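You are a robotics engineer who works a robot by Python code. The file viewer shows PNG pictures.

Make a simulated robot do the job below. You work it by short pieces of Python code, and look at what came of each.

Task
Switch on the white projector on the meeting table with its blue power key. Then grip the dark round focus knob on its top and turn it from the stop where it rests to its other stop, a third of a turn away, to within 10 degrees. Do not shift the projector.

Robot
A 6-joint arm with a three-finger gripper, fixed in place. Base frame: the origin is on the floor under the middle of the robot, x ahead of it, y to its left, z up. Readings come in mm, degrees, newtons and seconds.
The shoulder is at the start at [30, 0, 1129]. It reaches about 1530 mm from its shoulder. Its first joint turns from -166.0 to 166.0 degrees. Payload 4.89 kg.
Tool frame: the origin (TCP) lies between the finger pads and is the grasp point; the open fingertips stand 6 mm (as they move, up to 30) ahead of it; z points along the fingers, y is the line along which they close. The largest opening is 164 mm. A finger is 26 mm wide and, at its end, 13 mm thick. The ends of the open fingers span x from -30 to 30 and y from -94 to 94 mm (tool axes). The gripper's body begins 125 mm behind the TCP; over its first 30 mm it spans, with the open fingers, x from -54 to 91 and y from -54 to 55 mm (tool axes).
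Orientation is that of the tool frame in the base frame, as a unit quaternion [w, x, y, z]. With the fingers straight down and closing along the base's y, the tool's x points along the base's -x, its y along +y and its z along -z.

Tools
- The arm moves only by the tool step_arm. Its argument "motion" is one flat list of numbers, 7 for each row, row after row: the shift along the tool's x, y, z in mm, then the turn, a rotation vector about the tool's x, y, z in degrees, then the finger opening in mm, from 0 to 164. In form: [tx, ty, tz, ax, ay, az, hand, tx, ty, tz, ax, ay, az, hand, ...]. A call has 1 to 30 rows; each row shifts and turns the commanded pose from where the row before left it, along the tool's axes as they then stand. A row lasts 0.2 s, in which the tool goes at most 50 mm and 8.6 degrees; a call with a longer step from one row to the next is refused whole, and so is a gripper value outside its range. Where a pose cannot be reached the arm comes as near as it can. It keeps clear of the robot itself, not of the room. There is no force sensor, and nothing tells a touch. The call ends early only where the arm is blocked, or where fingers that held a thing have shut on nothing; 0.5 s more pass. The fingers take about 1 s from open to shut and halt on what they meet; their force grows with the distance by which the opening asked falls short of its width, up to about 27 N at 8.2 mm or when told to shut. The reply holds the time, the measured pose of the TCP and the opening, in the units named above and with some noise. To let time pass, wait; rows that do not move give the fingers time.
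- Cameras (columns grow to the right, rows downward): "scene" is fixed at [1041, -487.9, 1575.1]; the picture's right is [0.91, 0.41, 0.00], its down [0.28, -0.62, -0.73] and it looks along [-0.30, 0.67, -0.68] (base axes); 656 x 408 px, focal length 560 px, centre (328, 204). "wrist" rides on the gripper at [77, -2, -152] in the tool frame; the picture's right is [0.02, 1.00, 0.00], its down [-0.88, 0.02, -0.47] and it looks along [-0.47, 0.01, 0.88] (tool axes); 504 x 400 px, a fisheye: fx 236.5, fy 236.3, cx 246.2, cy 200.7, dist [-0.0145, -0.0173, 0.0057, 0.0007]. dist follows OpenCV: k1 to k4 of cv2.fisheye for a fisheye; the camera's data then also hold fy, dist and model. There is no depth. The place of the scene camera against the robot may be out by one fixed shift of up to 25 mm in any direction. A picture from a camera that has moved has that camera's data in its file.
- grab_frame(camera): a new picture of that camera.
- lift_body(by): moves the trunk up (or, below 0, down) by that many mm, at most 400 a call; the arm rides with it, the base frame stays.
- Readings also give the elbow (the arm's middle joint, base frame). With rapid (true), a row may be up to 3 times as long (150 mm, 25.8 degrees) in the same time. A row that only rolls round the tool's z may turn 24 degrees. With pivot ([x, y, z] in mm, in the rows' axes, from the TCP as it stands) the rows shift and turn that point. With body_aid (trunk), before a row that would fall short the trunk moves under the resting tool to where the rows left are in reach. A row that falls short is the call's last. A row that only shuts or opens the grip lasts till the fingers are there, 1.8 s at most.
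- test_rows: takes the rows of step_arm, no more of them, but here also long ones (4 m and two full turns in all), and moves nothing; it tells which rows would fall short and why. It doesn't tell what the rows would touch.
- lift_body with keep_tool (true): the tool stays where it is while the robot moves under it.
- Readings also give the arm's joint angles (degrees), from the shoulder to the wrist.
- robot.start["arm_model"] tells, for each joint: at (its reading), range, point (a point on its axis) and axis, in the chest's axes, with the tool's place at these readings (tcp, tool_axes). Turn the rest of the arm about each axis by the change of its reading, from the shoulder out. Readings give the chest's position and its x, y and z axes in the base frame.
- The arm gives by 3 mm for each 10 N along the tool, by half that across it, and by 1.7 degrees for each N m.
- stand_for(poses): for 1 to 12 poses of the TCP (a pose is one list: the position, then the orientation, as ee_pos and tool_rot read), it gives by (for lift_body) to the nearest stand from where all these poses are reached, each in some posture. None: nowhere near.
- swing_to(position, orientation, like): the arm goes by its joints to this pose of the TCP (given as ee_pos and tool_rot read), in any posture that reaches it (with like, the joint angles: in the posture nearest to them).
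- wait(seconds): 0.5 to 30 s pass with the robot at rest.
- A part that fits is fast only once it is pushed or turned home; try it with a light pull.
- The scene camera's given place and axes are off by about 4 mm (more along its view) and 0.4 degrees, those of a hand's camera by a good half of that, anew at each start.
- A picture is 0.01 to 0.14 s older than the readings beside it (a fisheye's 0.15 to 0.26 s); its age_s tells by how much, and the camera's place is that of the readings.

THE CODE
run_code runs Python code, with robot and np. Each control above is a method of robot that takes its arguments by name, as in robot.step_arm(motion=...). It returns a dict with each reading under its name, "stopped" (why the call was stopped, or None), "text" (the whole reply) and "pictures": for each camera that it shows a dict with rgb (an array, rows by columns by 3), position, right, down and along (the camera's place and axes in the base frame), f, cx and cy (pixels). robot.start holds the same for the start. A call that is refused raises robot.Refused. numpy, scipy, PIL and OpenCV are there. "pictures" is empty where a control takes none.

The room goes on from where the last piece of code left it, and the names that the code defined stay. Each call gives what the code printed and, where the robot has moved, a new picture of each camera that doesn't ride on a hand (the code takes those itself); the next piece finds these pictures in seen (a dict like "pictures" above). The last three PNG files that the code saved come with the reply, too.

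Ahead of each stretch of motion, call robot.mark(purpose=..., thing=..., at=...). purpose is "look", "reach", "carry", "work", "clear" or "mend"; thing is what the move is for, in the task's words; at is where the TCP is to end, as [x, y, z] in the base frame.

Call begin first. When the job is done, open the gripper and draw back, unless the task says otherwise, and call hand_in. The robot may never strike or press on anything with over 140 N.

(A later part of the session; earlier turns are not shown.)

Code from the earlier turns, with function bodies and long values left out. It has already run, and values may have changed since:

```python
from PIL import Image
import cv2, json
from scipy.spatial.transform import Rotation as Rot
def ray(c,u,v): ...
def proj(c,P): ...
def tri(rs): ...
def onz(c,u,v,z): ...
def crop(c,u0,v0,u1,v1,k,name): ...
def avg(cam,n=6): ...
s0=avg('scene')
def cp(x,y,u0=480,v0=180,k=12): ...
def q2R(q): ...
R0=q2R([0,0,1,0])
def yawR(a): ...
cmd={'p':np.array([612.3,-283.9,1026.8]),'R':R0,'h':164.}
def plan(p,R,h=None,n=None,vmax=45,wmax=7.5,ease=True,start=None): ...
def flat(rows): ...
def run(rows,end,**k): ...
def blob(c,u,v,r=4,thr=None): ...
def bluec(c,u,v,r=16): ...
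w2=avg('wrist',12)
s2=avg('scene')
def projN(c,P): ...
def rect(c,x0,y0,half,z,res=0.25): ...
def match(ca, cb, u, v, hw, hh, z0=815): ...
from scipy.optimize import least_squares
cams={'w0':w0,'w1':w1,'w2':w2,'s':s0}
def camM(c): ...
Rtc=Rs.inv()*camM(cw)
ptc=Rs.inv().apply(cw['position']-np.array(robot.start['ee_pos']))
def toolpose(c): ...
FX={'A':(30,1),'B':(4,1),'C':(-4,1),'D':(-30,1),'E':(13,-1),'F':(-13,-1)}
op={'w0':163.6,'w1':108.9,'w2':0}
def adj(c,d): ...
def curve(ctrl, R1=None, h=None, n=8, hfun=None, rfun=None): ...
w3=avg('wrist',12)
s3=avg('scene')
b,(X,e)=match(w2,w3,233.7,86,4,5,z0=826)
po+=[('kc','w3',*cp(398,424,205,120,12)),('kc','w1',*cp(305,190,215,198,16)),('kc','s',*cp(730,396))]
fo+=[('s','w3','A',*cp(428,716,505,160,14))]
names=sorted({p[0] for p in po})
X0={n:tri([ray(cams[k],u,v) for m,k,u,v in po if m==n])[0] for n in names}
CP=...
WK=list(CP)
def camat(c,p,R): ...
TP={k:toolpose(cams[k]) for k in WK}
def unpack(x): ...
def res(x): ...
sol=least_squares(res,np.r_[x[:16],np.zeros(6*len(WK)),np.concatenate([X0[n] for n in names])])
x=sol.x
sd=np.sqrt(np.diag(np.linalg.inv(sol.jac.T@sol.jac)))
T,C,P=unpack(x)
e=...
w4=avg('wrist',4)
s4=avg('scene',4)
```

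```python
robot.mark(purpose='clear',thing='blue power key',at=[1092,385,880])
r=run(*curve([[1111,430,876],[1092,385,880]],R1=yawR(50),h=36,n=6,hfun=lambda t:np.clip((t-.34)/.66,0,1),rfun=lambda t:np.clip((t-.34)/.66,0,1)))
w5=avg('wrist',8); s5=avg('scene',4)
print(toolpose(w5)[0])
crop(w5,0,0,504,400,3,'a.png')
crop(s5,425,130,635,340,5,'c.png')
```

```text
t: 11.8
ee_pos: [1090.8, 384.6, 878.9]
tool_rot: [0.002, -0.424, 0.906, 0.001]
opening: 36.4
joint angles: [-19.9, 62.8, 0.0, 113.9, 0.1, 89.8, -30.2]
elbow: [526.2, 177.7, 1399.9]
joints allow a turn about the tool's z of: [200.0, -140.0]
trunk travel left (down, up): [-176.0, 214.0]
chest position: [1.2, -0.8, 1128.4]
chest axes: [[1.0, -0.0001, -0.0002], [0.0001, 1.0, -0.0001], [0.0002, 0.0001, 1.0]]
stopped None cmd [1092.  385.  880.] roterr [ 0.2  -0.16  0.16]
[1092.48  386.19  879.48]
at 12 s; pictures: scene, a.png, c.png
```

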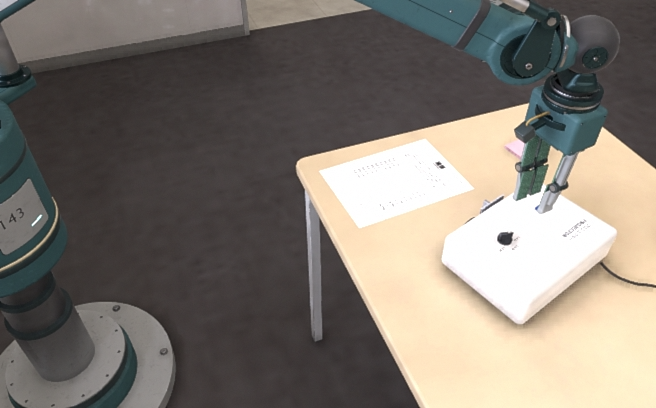

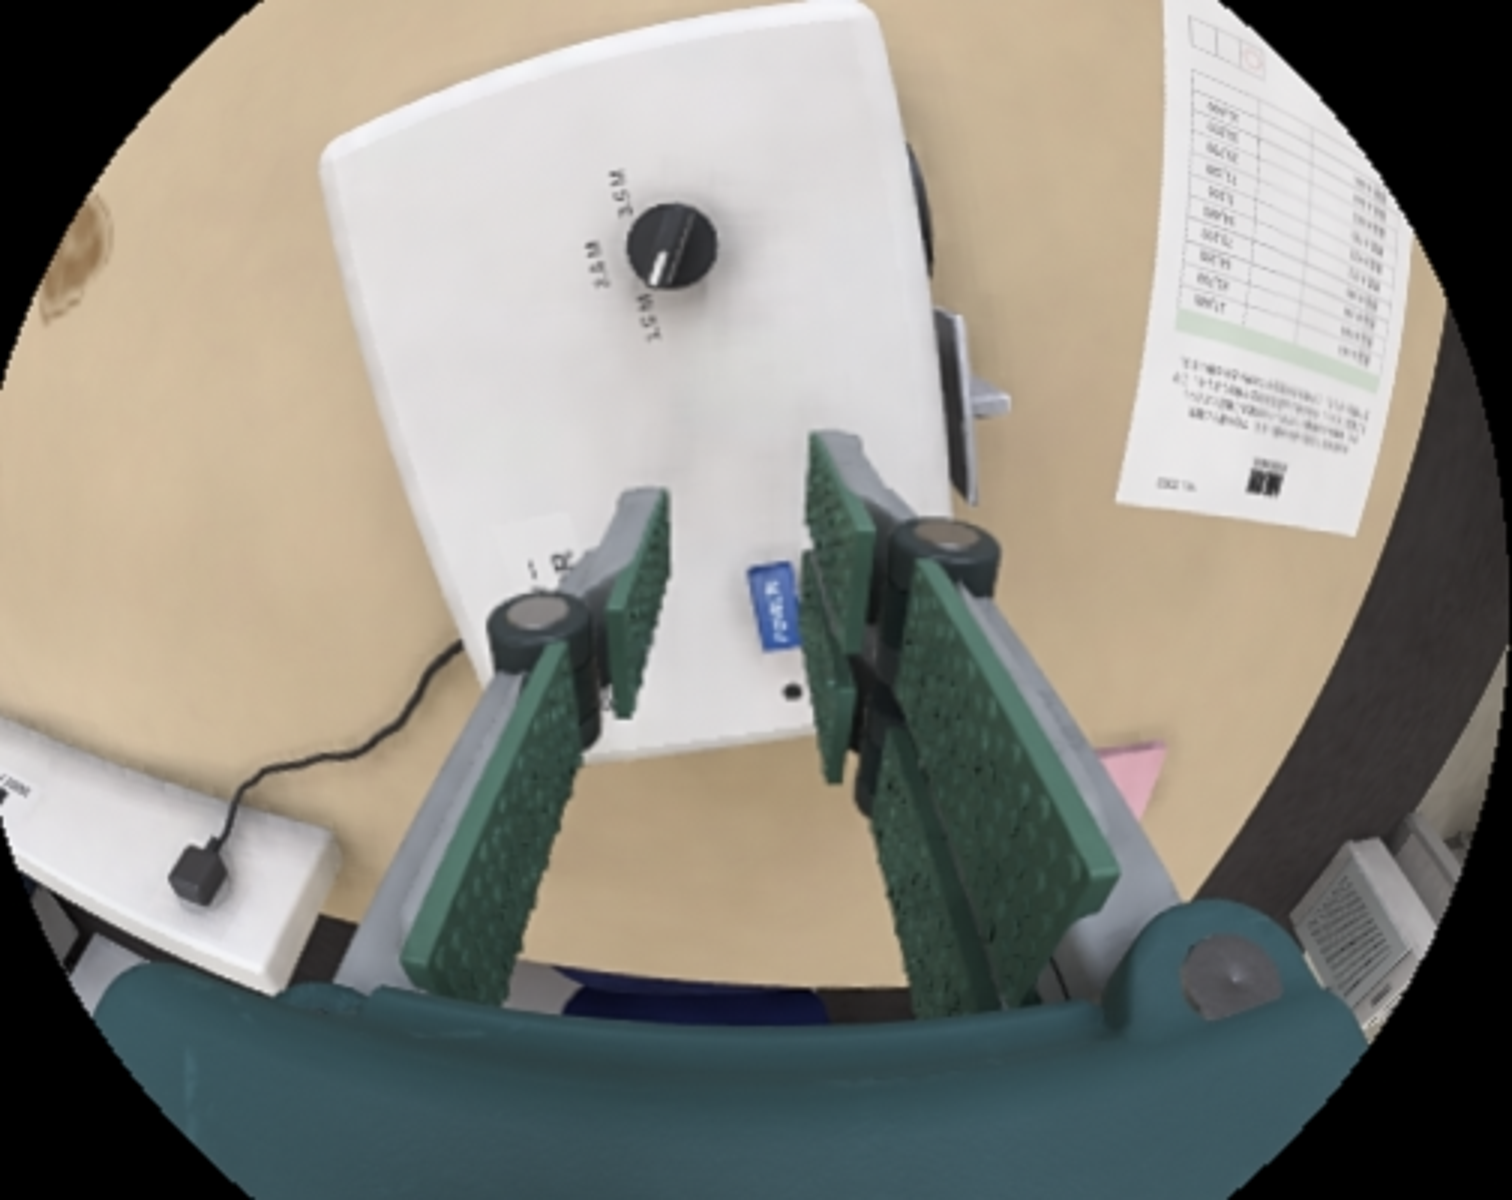

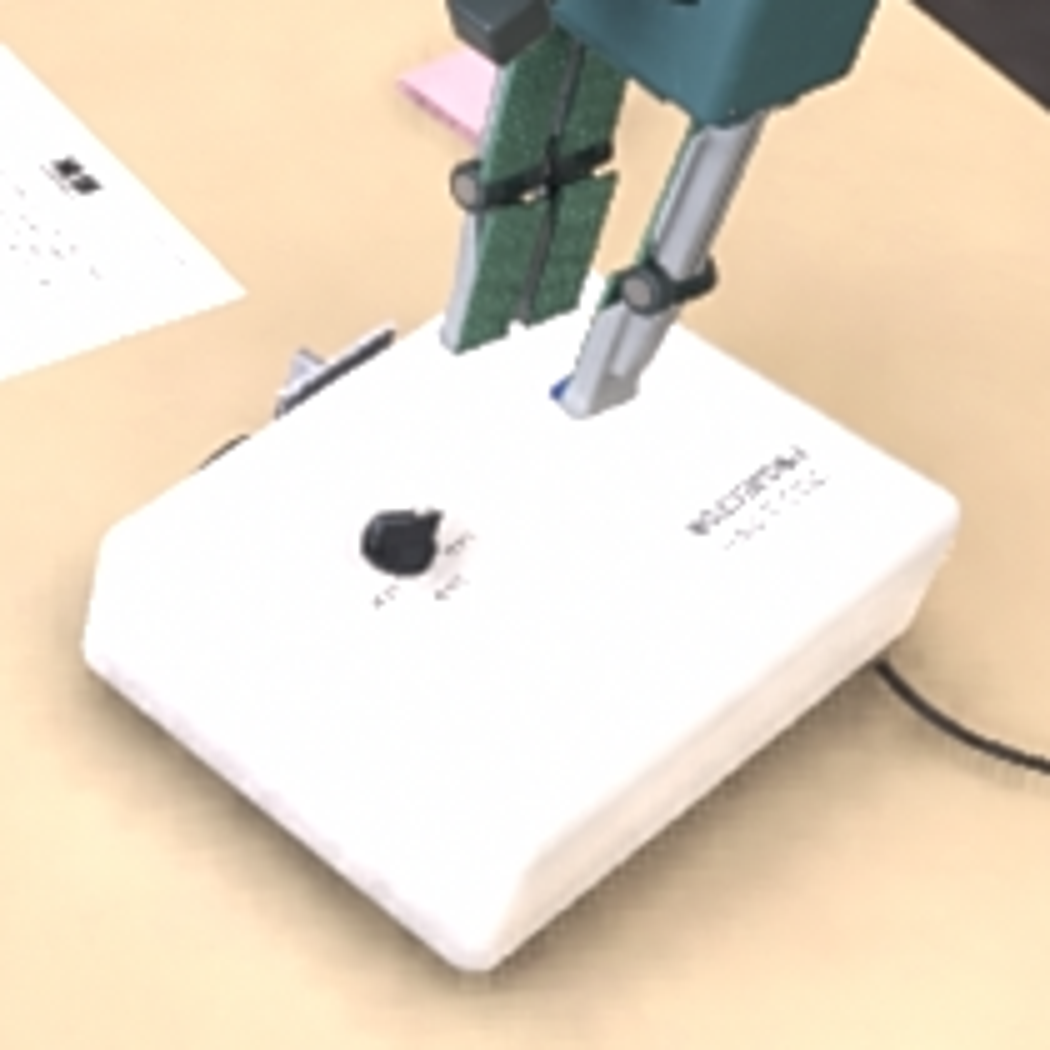

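```python
s5=avg('scene',10); w5b=avg('wrist',6)
def cr(c,u0,v0,u1,v1,k,m=Image.BICUBIC): return np.array(Image.fromarray(np.clip(c['rgb'][v0:v1,u0:u1],0,255).astype(np.uint8)).resize(((u1-u0)*k,(v1-v0)*k),m))
Image.fromarray(np.hstack([cr(c,530,178,562,215,22,Image.NEAREST) for c in (s0,s5)])).save('a.png')
Image.fromarray(np.hstack([cr(c,235,180,295,250,12) for c in (w5,w5b)])).save('b.png')
print(s0['rgb'][191:195,542:547].round().astype(int).tolist());print(s5['rgb'][191:195,542:547].round().astype(int).tolist())
d=np.clip((s5['rgb']-s2['rgb'])*6+128,0,255).astype(np.uint8);Image.fromarray(d).resize((1312,816)).save('c.png')
```

```text
[[[255, 255, 255], [253, 250, 249], [252, 249, 248], [255, 255, 255], [255, 255, 255]], [[255, 255, 255], [148, 144, 144], [103, 98, 98], [147, 143, 143], [248, 245, 244]], [[255, 255, 255], [168, 165, 165], [123, 119, 119], [140, 136, 136], [227, 224, 224]], [[255, 255, 255], [255, 255, 255], [255, 255, 255], [255, 255, 255], [255, 255, 255]]]
[[[255, 255, 253], [255, 255, 255], [169, 180, 173], [117, 131, 127], [117, 129, 129]], [[255, 255, 254], [255, 255, 255], [171, 178, 172], [174, 183, 183], [201, 207, 212]], [[252, 250, 246], [201, 201, 196], [186, 189, 188], [201, 205, 210], [198, 201, 209]], [[255, 254, 253], [173, 174, 174], [195, 197, 202], [202, 205, 213], [195, 197, 206]]]
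at 12 s; pictures: a.png, b.png, c.png
```

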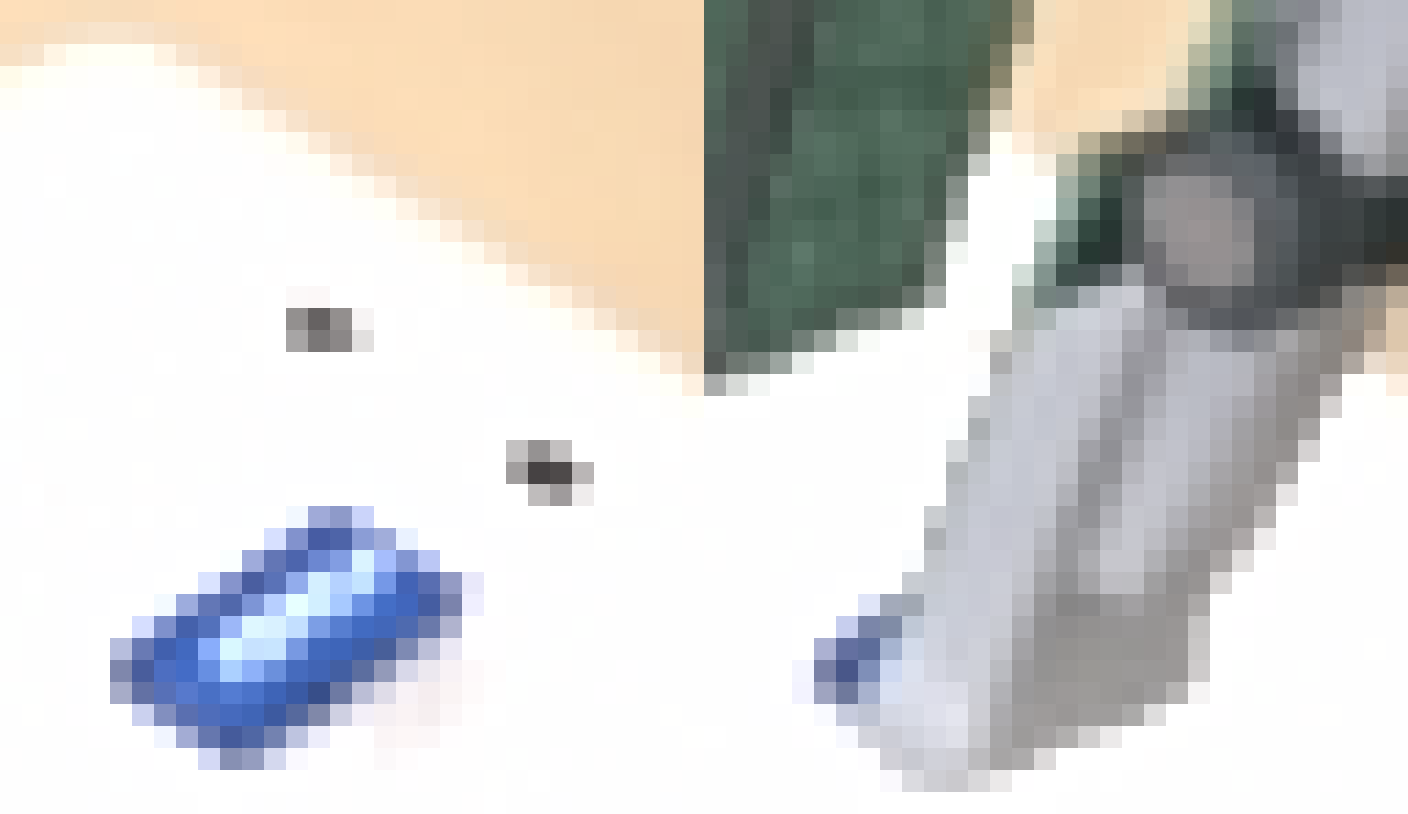

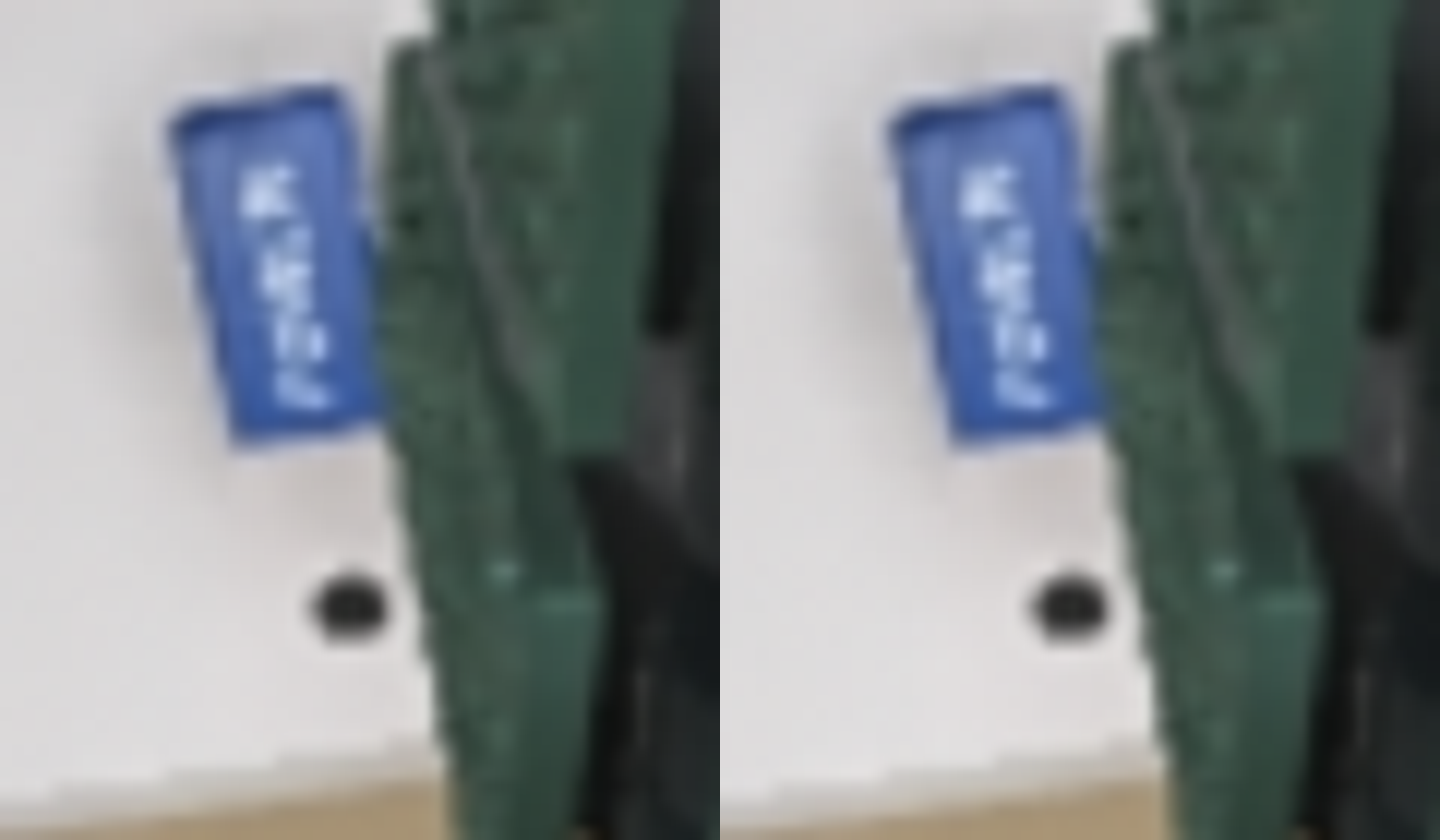

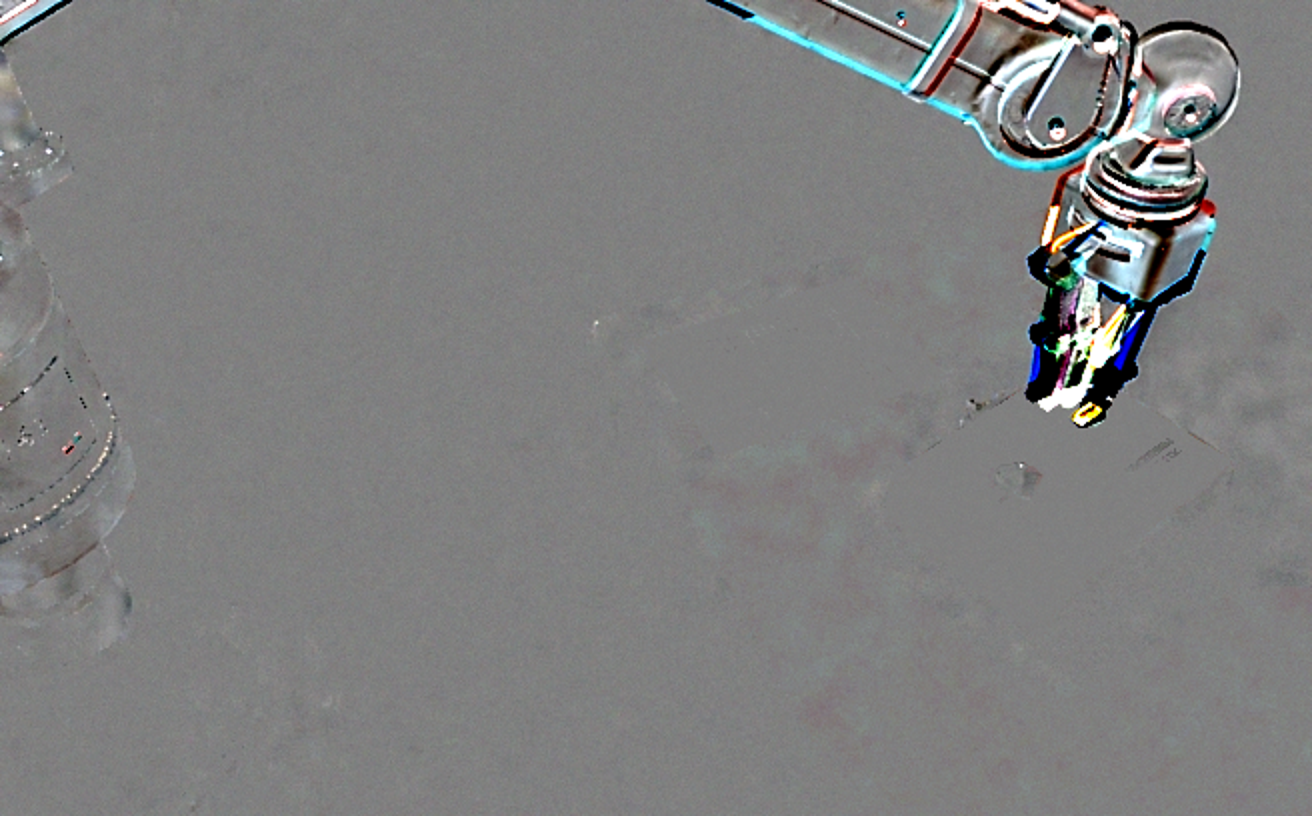

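```python
C['w5']=adj(w5,x[:6]);C['w4']=adj(w4,x[:6])
def contour(c,X,r=28,k=8):
    u,v=np.round(proj(c,X)).astype(int);v0=max(v-r,0);u0=u-r
    g=cv2.resize(c['rgb'][v0:v+r,u0:u+r].mean(2).astype(np.float32),None,fx=k,fy=k,interpolation=cv2.INTER_CUBIC)
    m=(g<(np.median(g)*.92+50)/2).astype(np.uint8)
    cs,_=cv2.findContours(m,cv2.RETR_EXTERNAL,cv2.CHAIN_APPROX_NONE)
    cc=max(cs,key=cv2.contourArea)[::6,0,:]
    p=(cc+.5)/k-.5+(u0,v0);return p[p[:,1]>1]
ims=[]
for k in ('w1','w2','w3','w5','s'):
    cc=contour(C[k],[1057,311,808])
    for z in (803,807,811):
        Q=np.array([onz(C[k],*p,z)[:2] for p in cc])
        f=least_squares(lambda a:np.linalg.norm(Q-a[:2],axis=1)-a[2],[1057,311,14.5],loss='cauchy',f_scale=.3);print(k,z,f.x)
def pointer(c,X,z=824):
    im=rect(c,X[0],X[1],20,z,.1);g=im.mean(2);yy,xx=np.mgrid[:400,:400];Xx=X[0]-20+(xx+.5)*.1;Yy=X[1]+20-(yy+.5)*.1
    n,lab,st,cen=cv2.connectedComponentsWithStats((g>160).astype(np.uint8))
    for i in range(1,n):
        if 500<st[i,4]<5000:
            Q=np.c_[Xx[lab==i],Yy[lab==i]];e=np.linalg.eigh(np.cov(Q.T))[1][:,1];print('ptr',Q.mean(0),np.degrees(np.arctan2(e[1],e[0]))%180)
for k in ('w2','w3','w4','w5'): pointer(C[k],[1057,311])
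im=np.vstack([np.hstack([rect(C[k],1057,311,25,z,0.14) for k in ('w1','w2','w3','w5')]) for z in (807,824)])
Image.fromarray((255*np.clip(im/255,0,1)**.55).astype(np.uint8)).save('a.png')
Image.fromarray((255*np.clip(cr(s5,493,226,519,252,36)/150,0,1)).astype(np.uint8)).save('b.png')
```

```text
w1 803 [1059.04  312.86   13.86]
w1 807 [1058.45  312.18   13.67]
w1 811 [1057.87  311.5    13.49]
w2 803 [1058.61  312.06   13.98]
w2 807 [1058.51  312.17   13.73]
w2 811 [1058.41  312.28   13.49]
w3 803 [1058.13  311.34   14.31]
w3 807 [1058.56  312.44   14.  ]
w3 811 [1058.98  313.55   13.69]
w5 803 [1059.69  313.23   14.05]
w5 807 [1059.41  313.49   13.8 ]
w5 811 [1059.13  313.74   13.55]
s 803 [1059.05  314.06   14.35]
s 807 [1059.02  309.98   14.28]
s 811 [1058.99  305.9    14.2 ]
ptr [1064.34  315.46] 30.80163232298395
ptr [1074.93  329.46] 154.1689738346774
ptr [1064.21  315.44] 31.721444485628467
ptr [1075.08  329.08] 119.44807079132386
ptr [1064.93  315.16] 31.84647850229797
ptr [1065.34  316.95] 31.887422708533393
at 12 s; pictures: a.png, b.png
```

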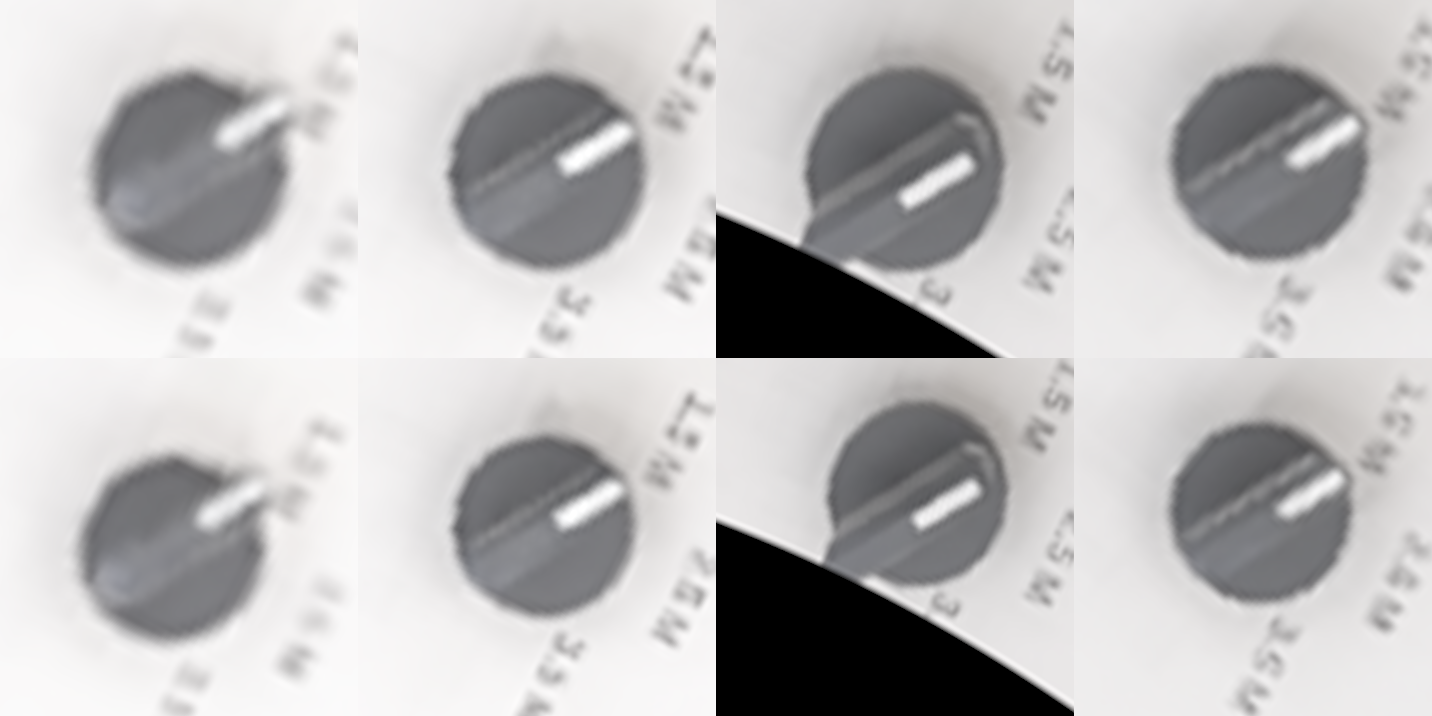

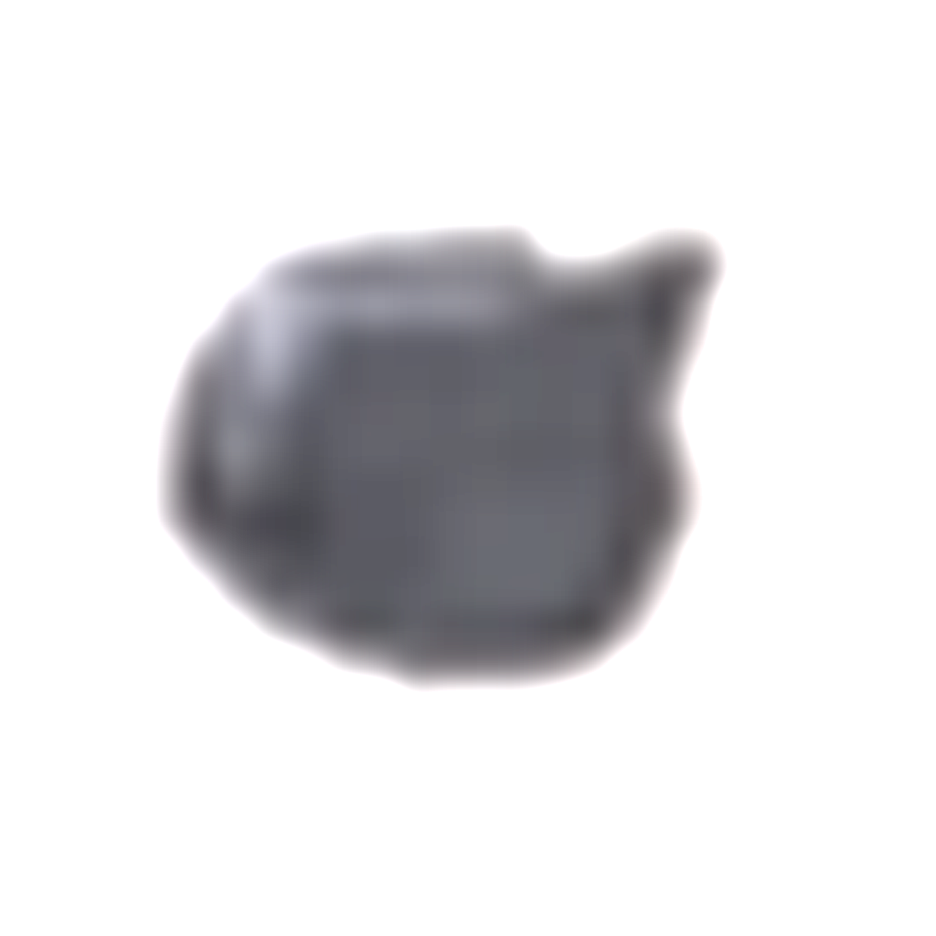

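```python
robot.mark(purpose='reach',thing='focus knob',at=[1058,312,862])
r=run(*curve([[1058,312,882],[1058,312,862]],R1=yawR(32),n=5))
w6=avg('wrist',10); s6=avg('scene',6)
print(toolpose(w6)[0])
crop(w6,0,0,504,400,3,'a.png')
crop(w6,195,130,315,300,7,'b.png')
crop(s6,470,165,590,275,9,'c.png')
```

```text
t: 13.2
ee_pos: [1056.2, 312.4, 863.2]
tool_rot: [0.001, -0.276, 0.961, 0.001]
opening: 36.4
joint angles: [-16.9, 58.1, 0.0, 121.0, 0.2, 89.8, -15.1]
elbow: [511.3, 144.3, 1440.5]
joints allow a turn about the tool's z of: [180.0, -150.0]
trunk travel left (down, up): [-176.0, 214.0]
chest position: [1.0, -0.9, 1128.5]
chest axes: [[1.0, -0.0001, 0.0], [0.0001, 1.0, 0.0], [0.0, 0.0, 1.0]]
stopped None cmd [1058.  312.  862.] roterr [ 0.14 -0.08  0.05]
[1056.31  312.75  862.49]
at 13 s; pictures: scene, a.png, b.png, c.png
```

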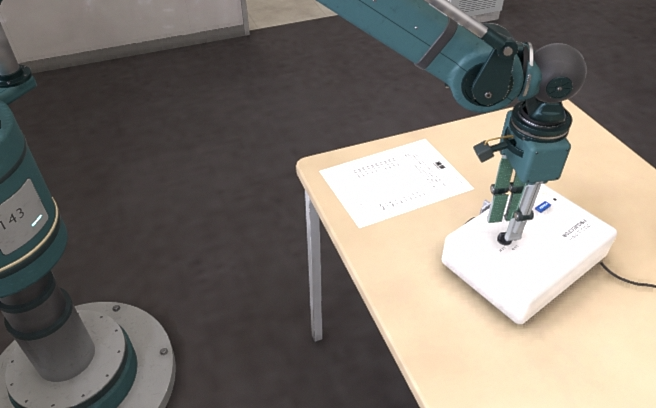

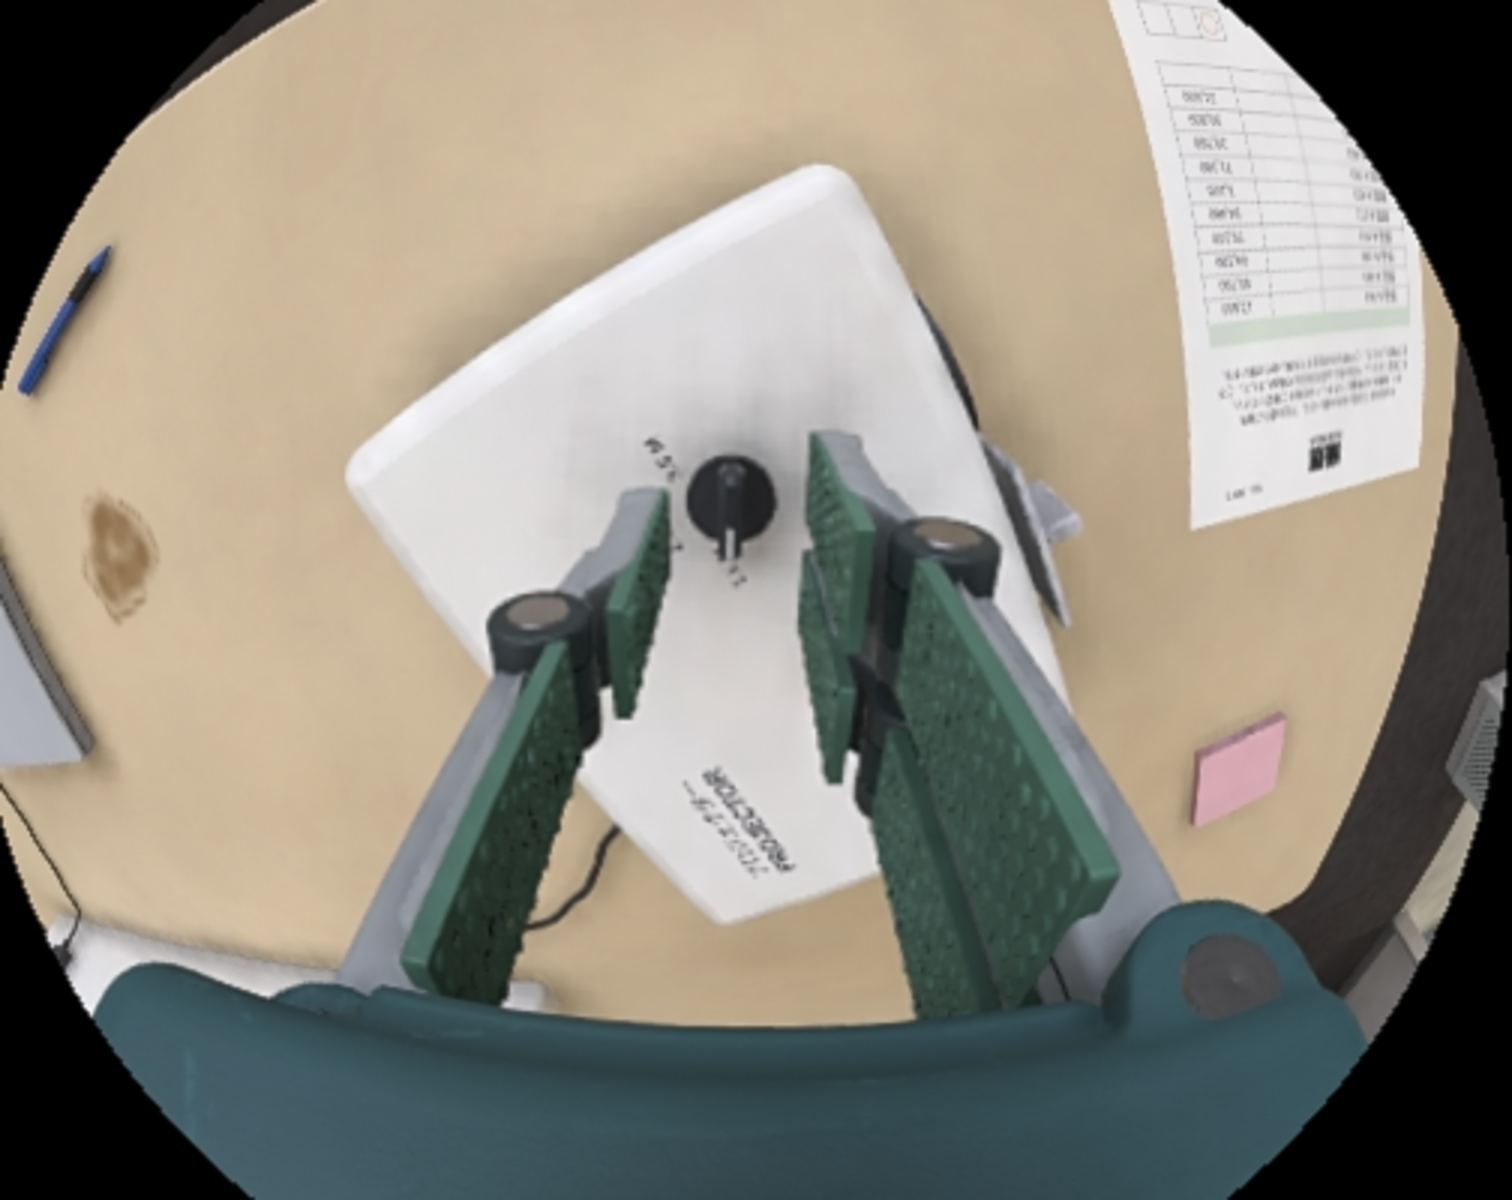

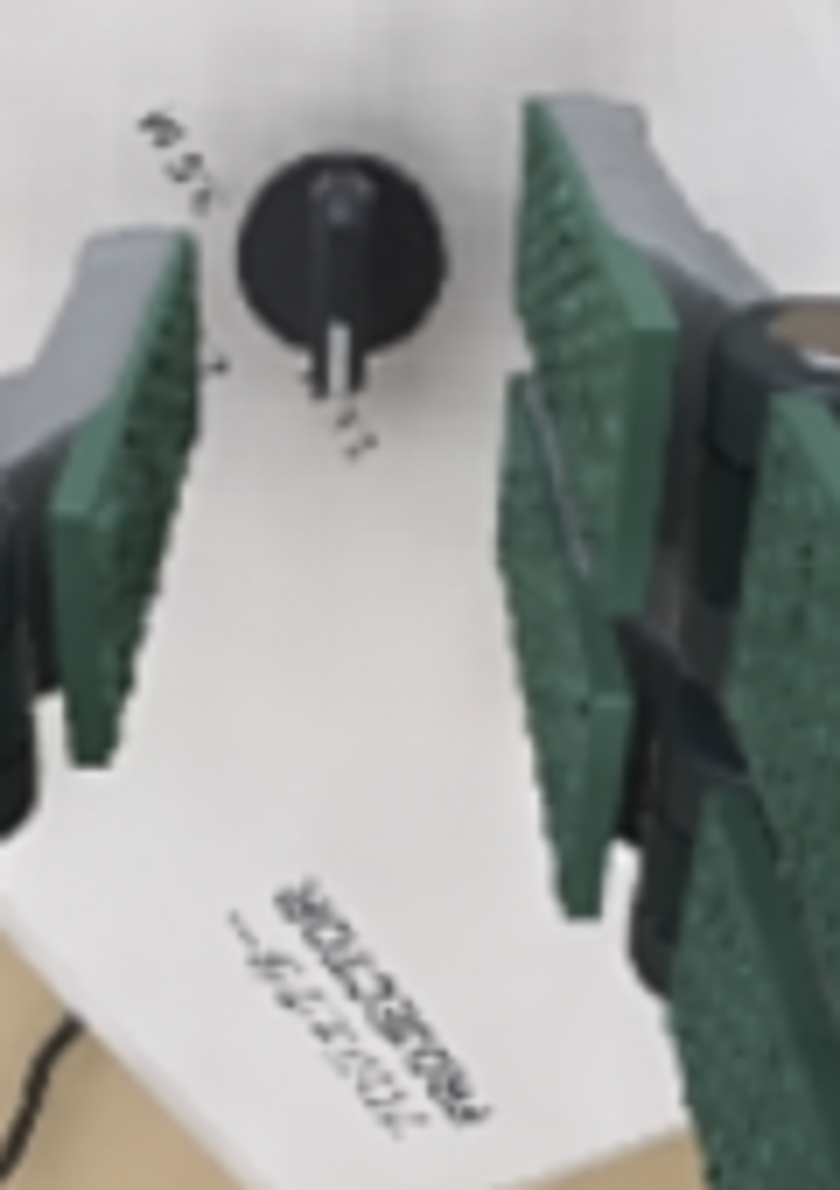

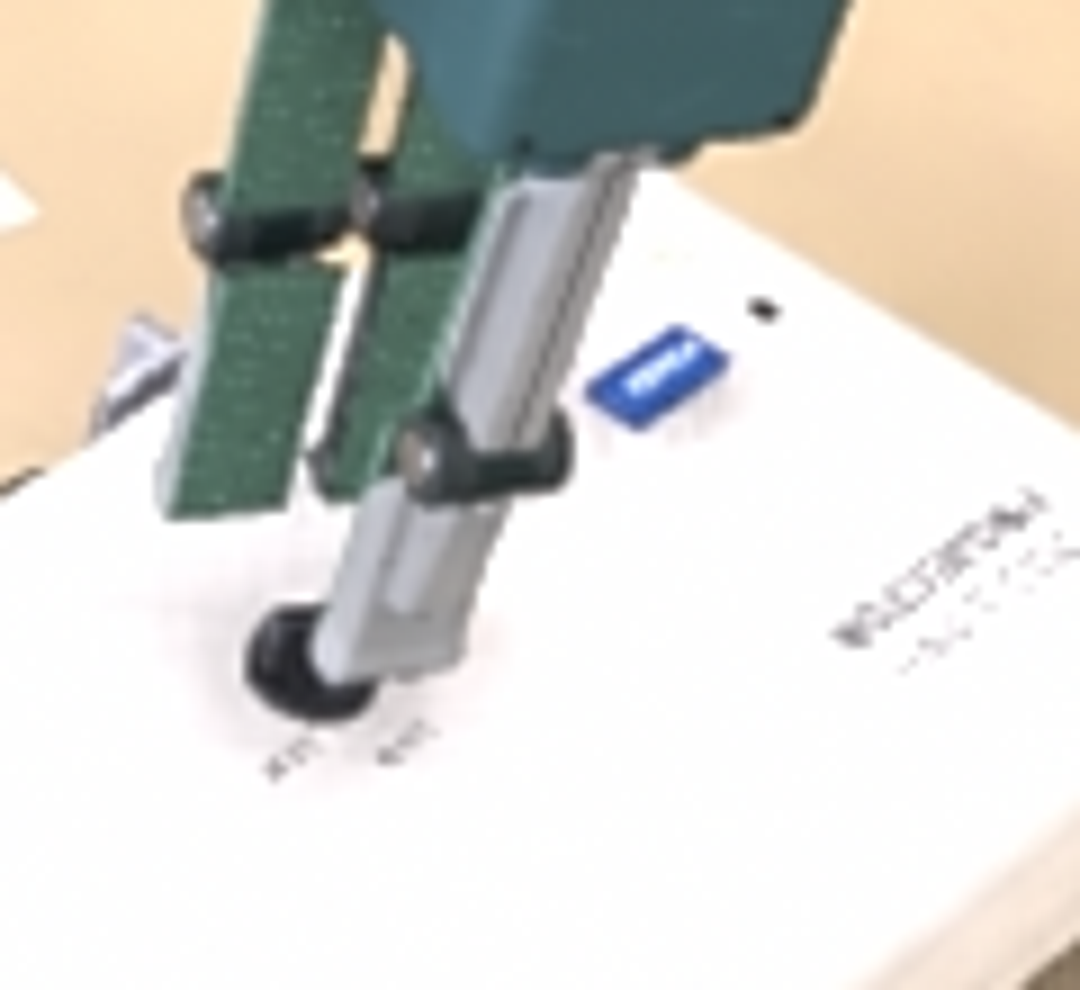

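```python
c6=adj(camat(w6,cmd['p'],cmd['R']),x[:6])
cc=contour(c6,[1058.5,312,808],r=21)
for z in (805,807,809):
    Q=np.array([onz(c6,*p,z)[:2] for p in cc])
    f=least_squares(lambda a:np.linalg.norm(Q-a[:2],axis=1)-a[2],[1058,311,14],loss='cauchy',f_scale=.3);print(z,f.x,cmd['R'].inv().apply(np.r_[f.x[:2],z]-cmd['p']))
for k,(p,R) in {'w1':CP['w1'],'w2':CP['w2'],'w3':CP['w3'],'w5':(np.array([1092,385,880.]),yawR(50))}.items():
    c=adj(camat(C[k],p,R),x[:6]);Q=np.array([onz(c,*q,807)[:2] for q in contour(c,[1058,312,808])])
    print(k,least_squares(lambda a:np.linalg.norm(Q-a[:2],axis=1)-a[2],[1058,311,14],loss='cauchy',f_scale=.3).x)
for n,p in [('A',(524,97)),('C',(506,374)),('D',(496,565)),('E',(197,232))]:
    print(n,[cmd['R'].inv().apply(onz(c6,*cp(*p,195,130,7),862-z)-cmd['p']) for z in (28,30)])
print(s6['rgb'][192:194,543:546].round().tolist())
robot.wait(seconds=3)
s7=avg('scene',4);print(s7['rgb'][192:194,543:546].round().tolist(),s7['rgb'][199,554])
crop(s7,520,175,570,220,16,'a.png')
```

```text
805 [1059.13  310.8    14.14] [-0.32 -1.61 57.  ]
807 [1058.5   310.43   14.01] [ 0.41 -1.6  55.  ]
809 [1057.87  310.05   13.87] [ 1.14 -1.59 53.  ]
w1 [1057.5   311.35   13.71]
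w2 [1058.13  311.4    13.72]
w3 [1057.49  311.39   14.07]
w5 [1058.86  312.     13.83]
A [array([29.96, 18.15, 28.  ]), array([29.44, 18.36, 30.  ])]
C [array([-3.71, 18.05, 28.  ]), array([-4.6 , 18.25, 30.  ])]
D [array([-29.86,  18.46,  28.  ]), array([-31.05,  18.67,  30.  ])]
E [array([ 13.17, -18.03,  28.  ]), array([ 12.47, -18.23,  30.  ])]
[[[255.0, 255.0, 250.0], [255.0, 255.0, 251.0], [255.0, 255.0, 252.0]], [[250.0, 249.0, 241.0], [254.0, 254.0, 247.0], [255.0, 255.0, 251.0]]]
[[[255.0, 255.0, 250.0], [255.0, 255.0, 251.0], [255.0, 255.0, 252.0]], [[250.0, 249.0, 240.0], [254.0, 254.0, 246.0], [255.0, 255.0, 250.0]]] [251.75 255.   254.25]
at 16 s; pictures: scene, a.png
```

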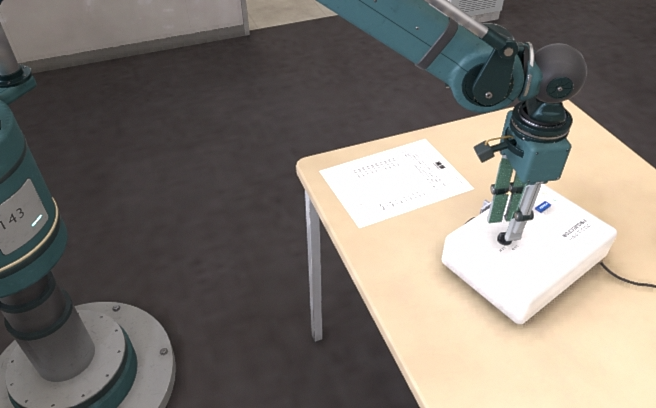

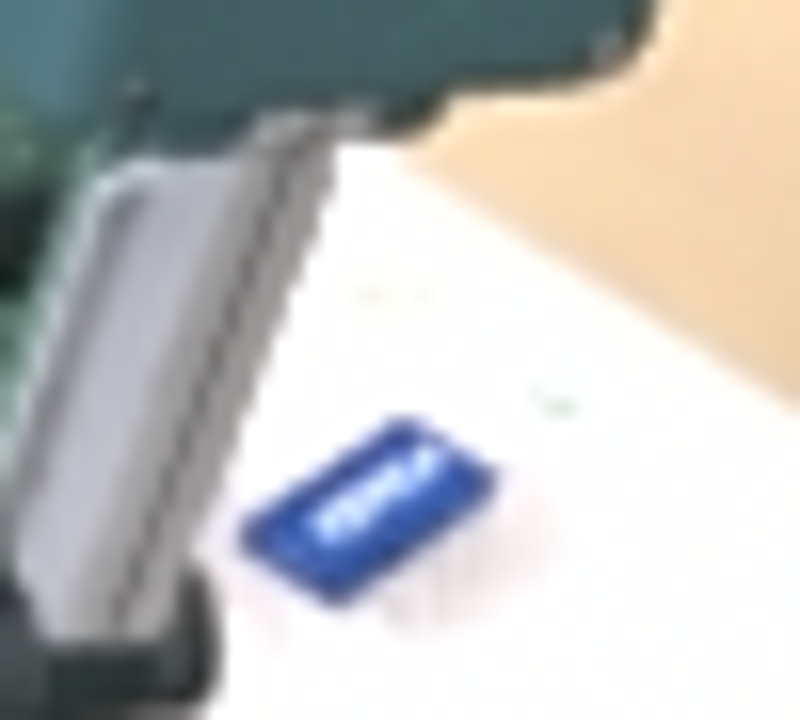

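```python
K=[1058.4,310.6,841]
robot.mark(purpose='reach',thing='focus knob',at=K)
rows,end=plan(K,yawR(32),h=30,n=3)
rows.append([0,0,0,0,0,0,0]);end['h']=0.
r=run(rows,end)
w7=avg('wrist',8); s7=avg('scene',4)
crop(w7,195,120,305,220,9,'b.png')
crop(s7,470,185,560,275,11,'c.png')
```

```text
t: 17.5
ee_pos: [1058.7, 310.8, 840.7]
tool_rot: [0.0, -0.276, 0.961, 0.002]
opening: 7.3
joint angles: [-16.7, 59.4, 0.0, 122.3, 0.2, 89.9, -15.3]
elbow: [520.0, 148.6, 1432.7]
joints allow a turn about the tool's z of: [180.0, -150.0]
trunk travel left (down, up): [-176.0, 214.0]
chest position: [1.0, -0.8, 1128.4]
chest axes: [[1.0, 0.0, 0.0], [0.0, 1.0, -0.0001], [0.0, 0.0001, 1.0]]
stopped None cmd [1058.4  310.6  841. ] roterr [0.22 0.06 0.05]
at 18 s; pictures: scene, b.png, c.png
```

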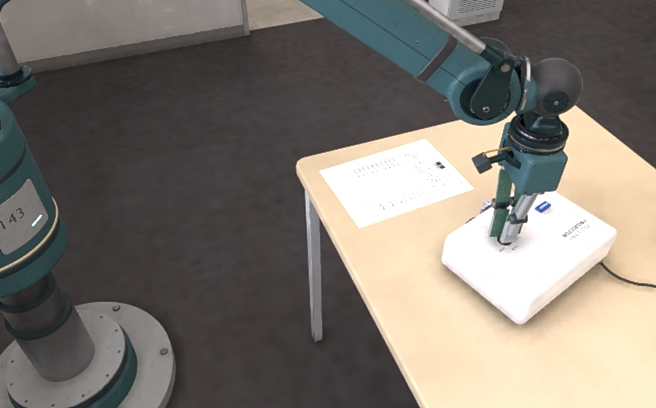

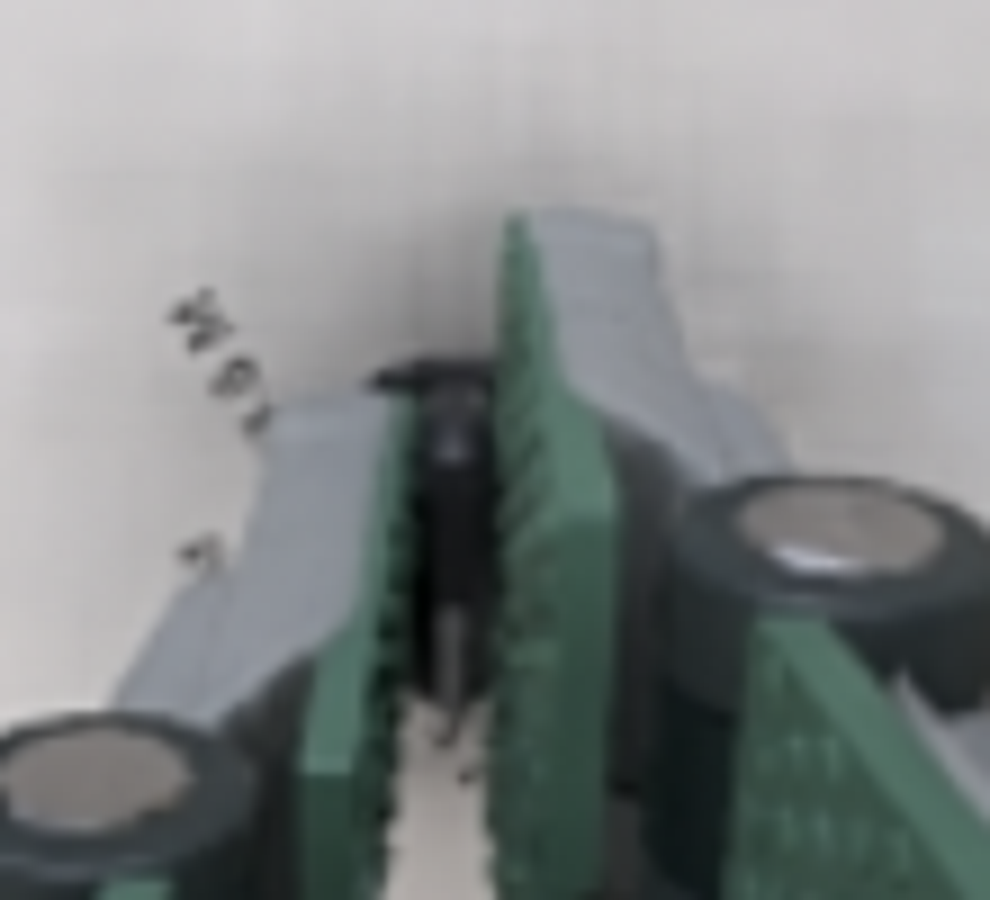

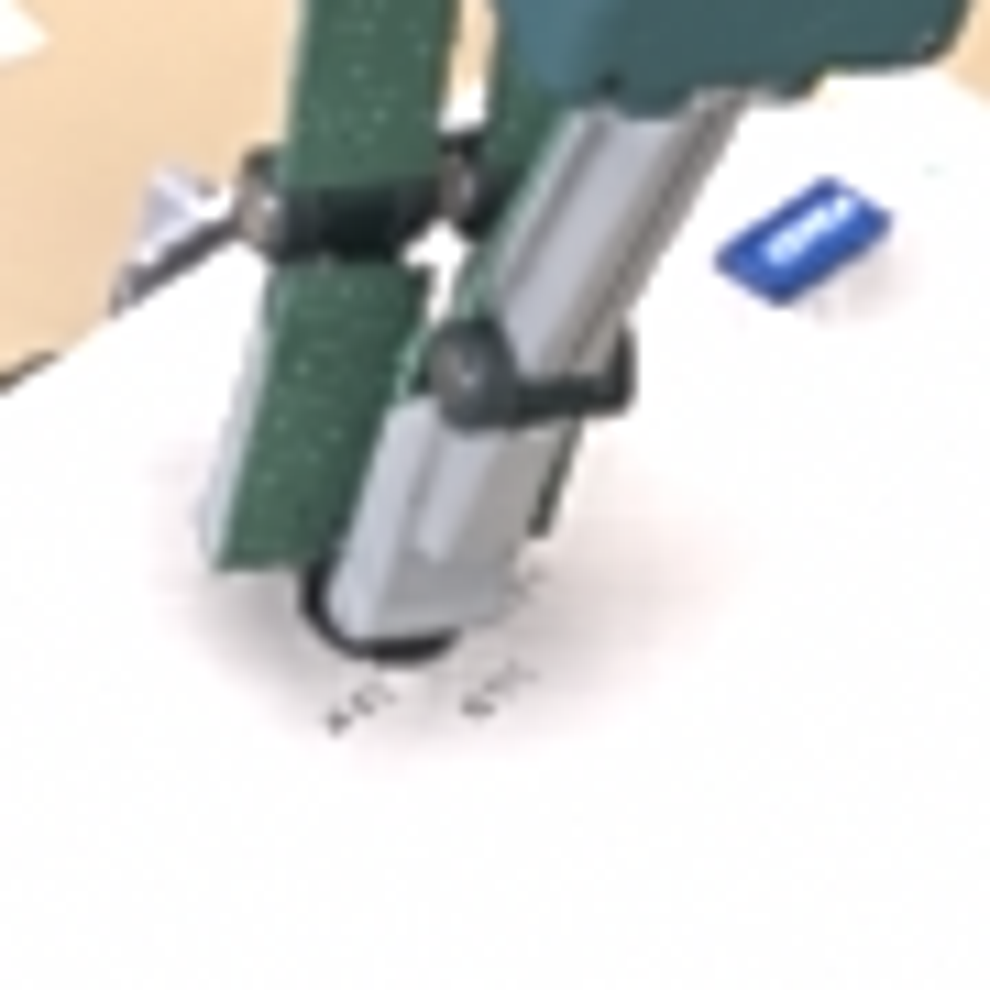

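```python
rows,end=plan(K,yawR(32-119.5),n=16)
t=robot.test_rows(motion=flat(rows))['text'];print(t)
assert 'every row' in t
robot.mark(purpose='work',thing='focus knob',at=K)
r=run(rows,end)
w8=avg('wrist',8); s8=avg('scene',4)
crop(w8,0,0,504,400,3,'a.png')
crop(w8,195,120,305,220,9,'b.png')
d=np.clip((s8['rgb']-s0['rgb'])*3+128,0,255).astype(np.uint8);Image.fromarray(d[140:340,420:640]).resize((1100,1000)).save('c.png')
```

```text
every row is in reach
t: 21.7
ee_pos: [1058.7, 310.4, 840.8]
tool_rot: [-0.001, 0.692, 0.722, -0.002]
opening: 7.3
joint angles: [-16.8, 59.5, 0.0, 122.2, 0.0, 90.2, 104.4]
elbow: [520.0, 148.6, 1432.7]
joints allow a turn about the tool's z of: [60.0, -270.0]
trunk travel left (down, up): [-176.0, 214.0]
chest position: [1.3, -0.8, 1128.4]
chest axes: [[1.0, 0.0, -0.0003], [0.0, 1.0, -0.0001], [0.0003, 0.0001, 1.0]]
stopped None cmd [1058.4  310.6  841. ] roterr [-0.09  0.24 -0.07]
at 22 s; pictures: scene, a.png, b.png, c.png
```

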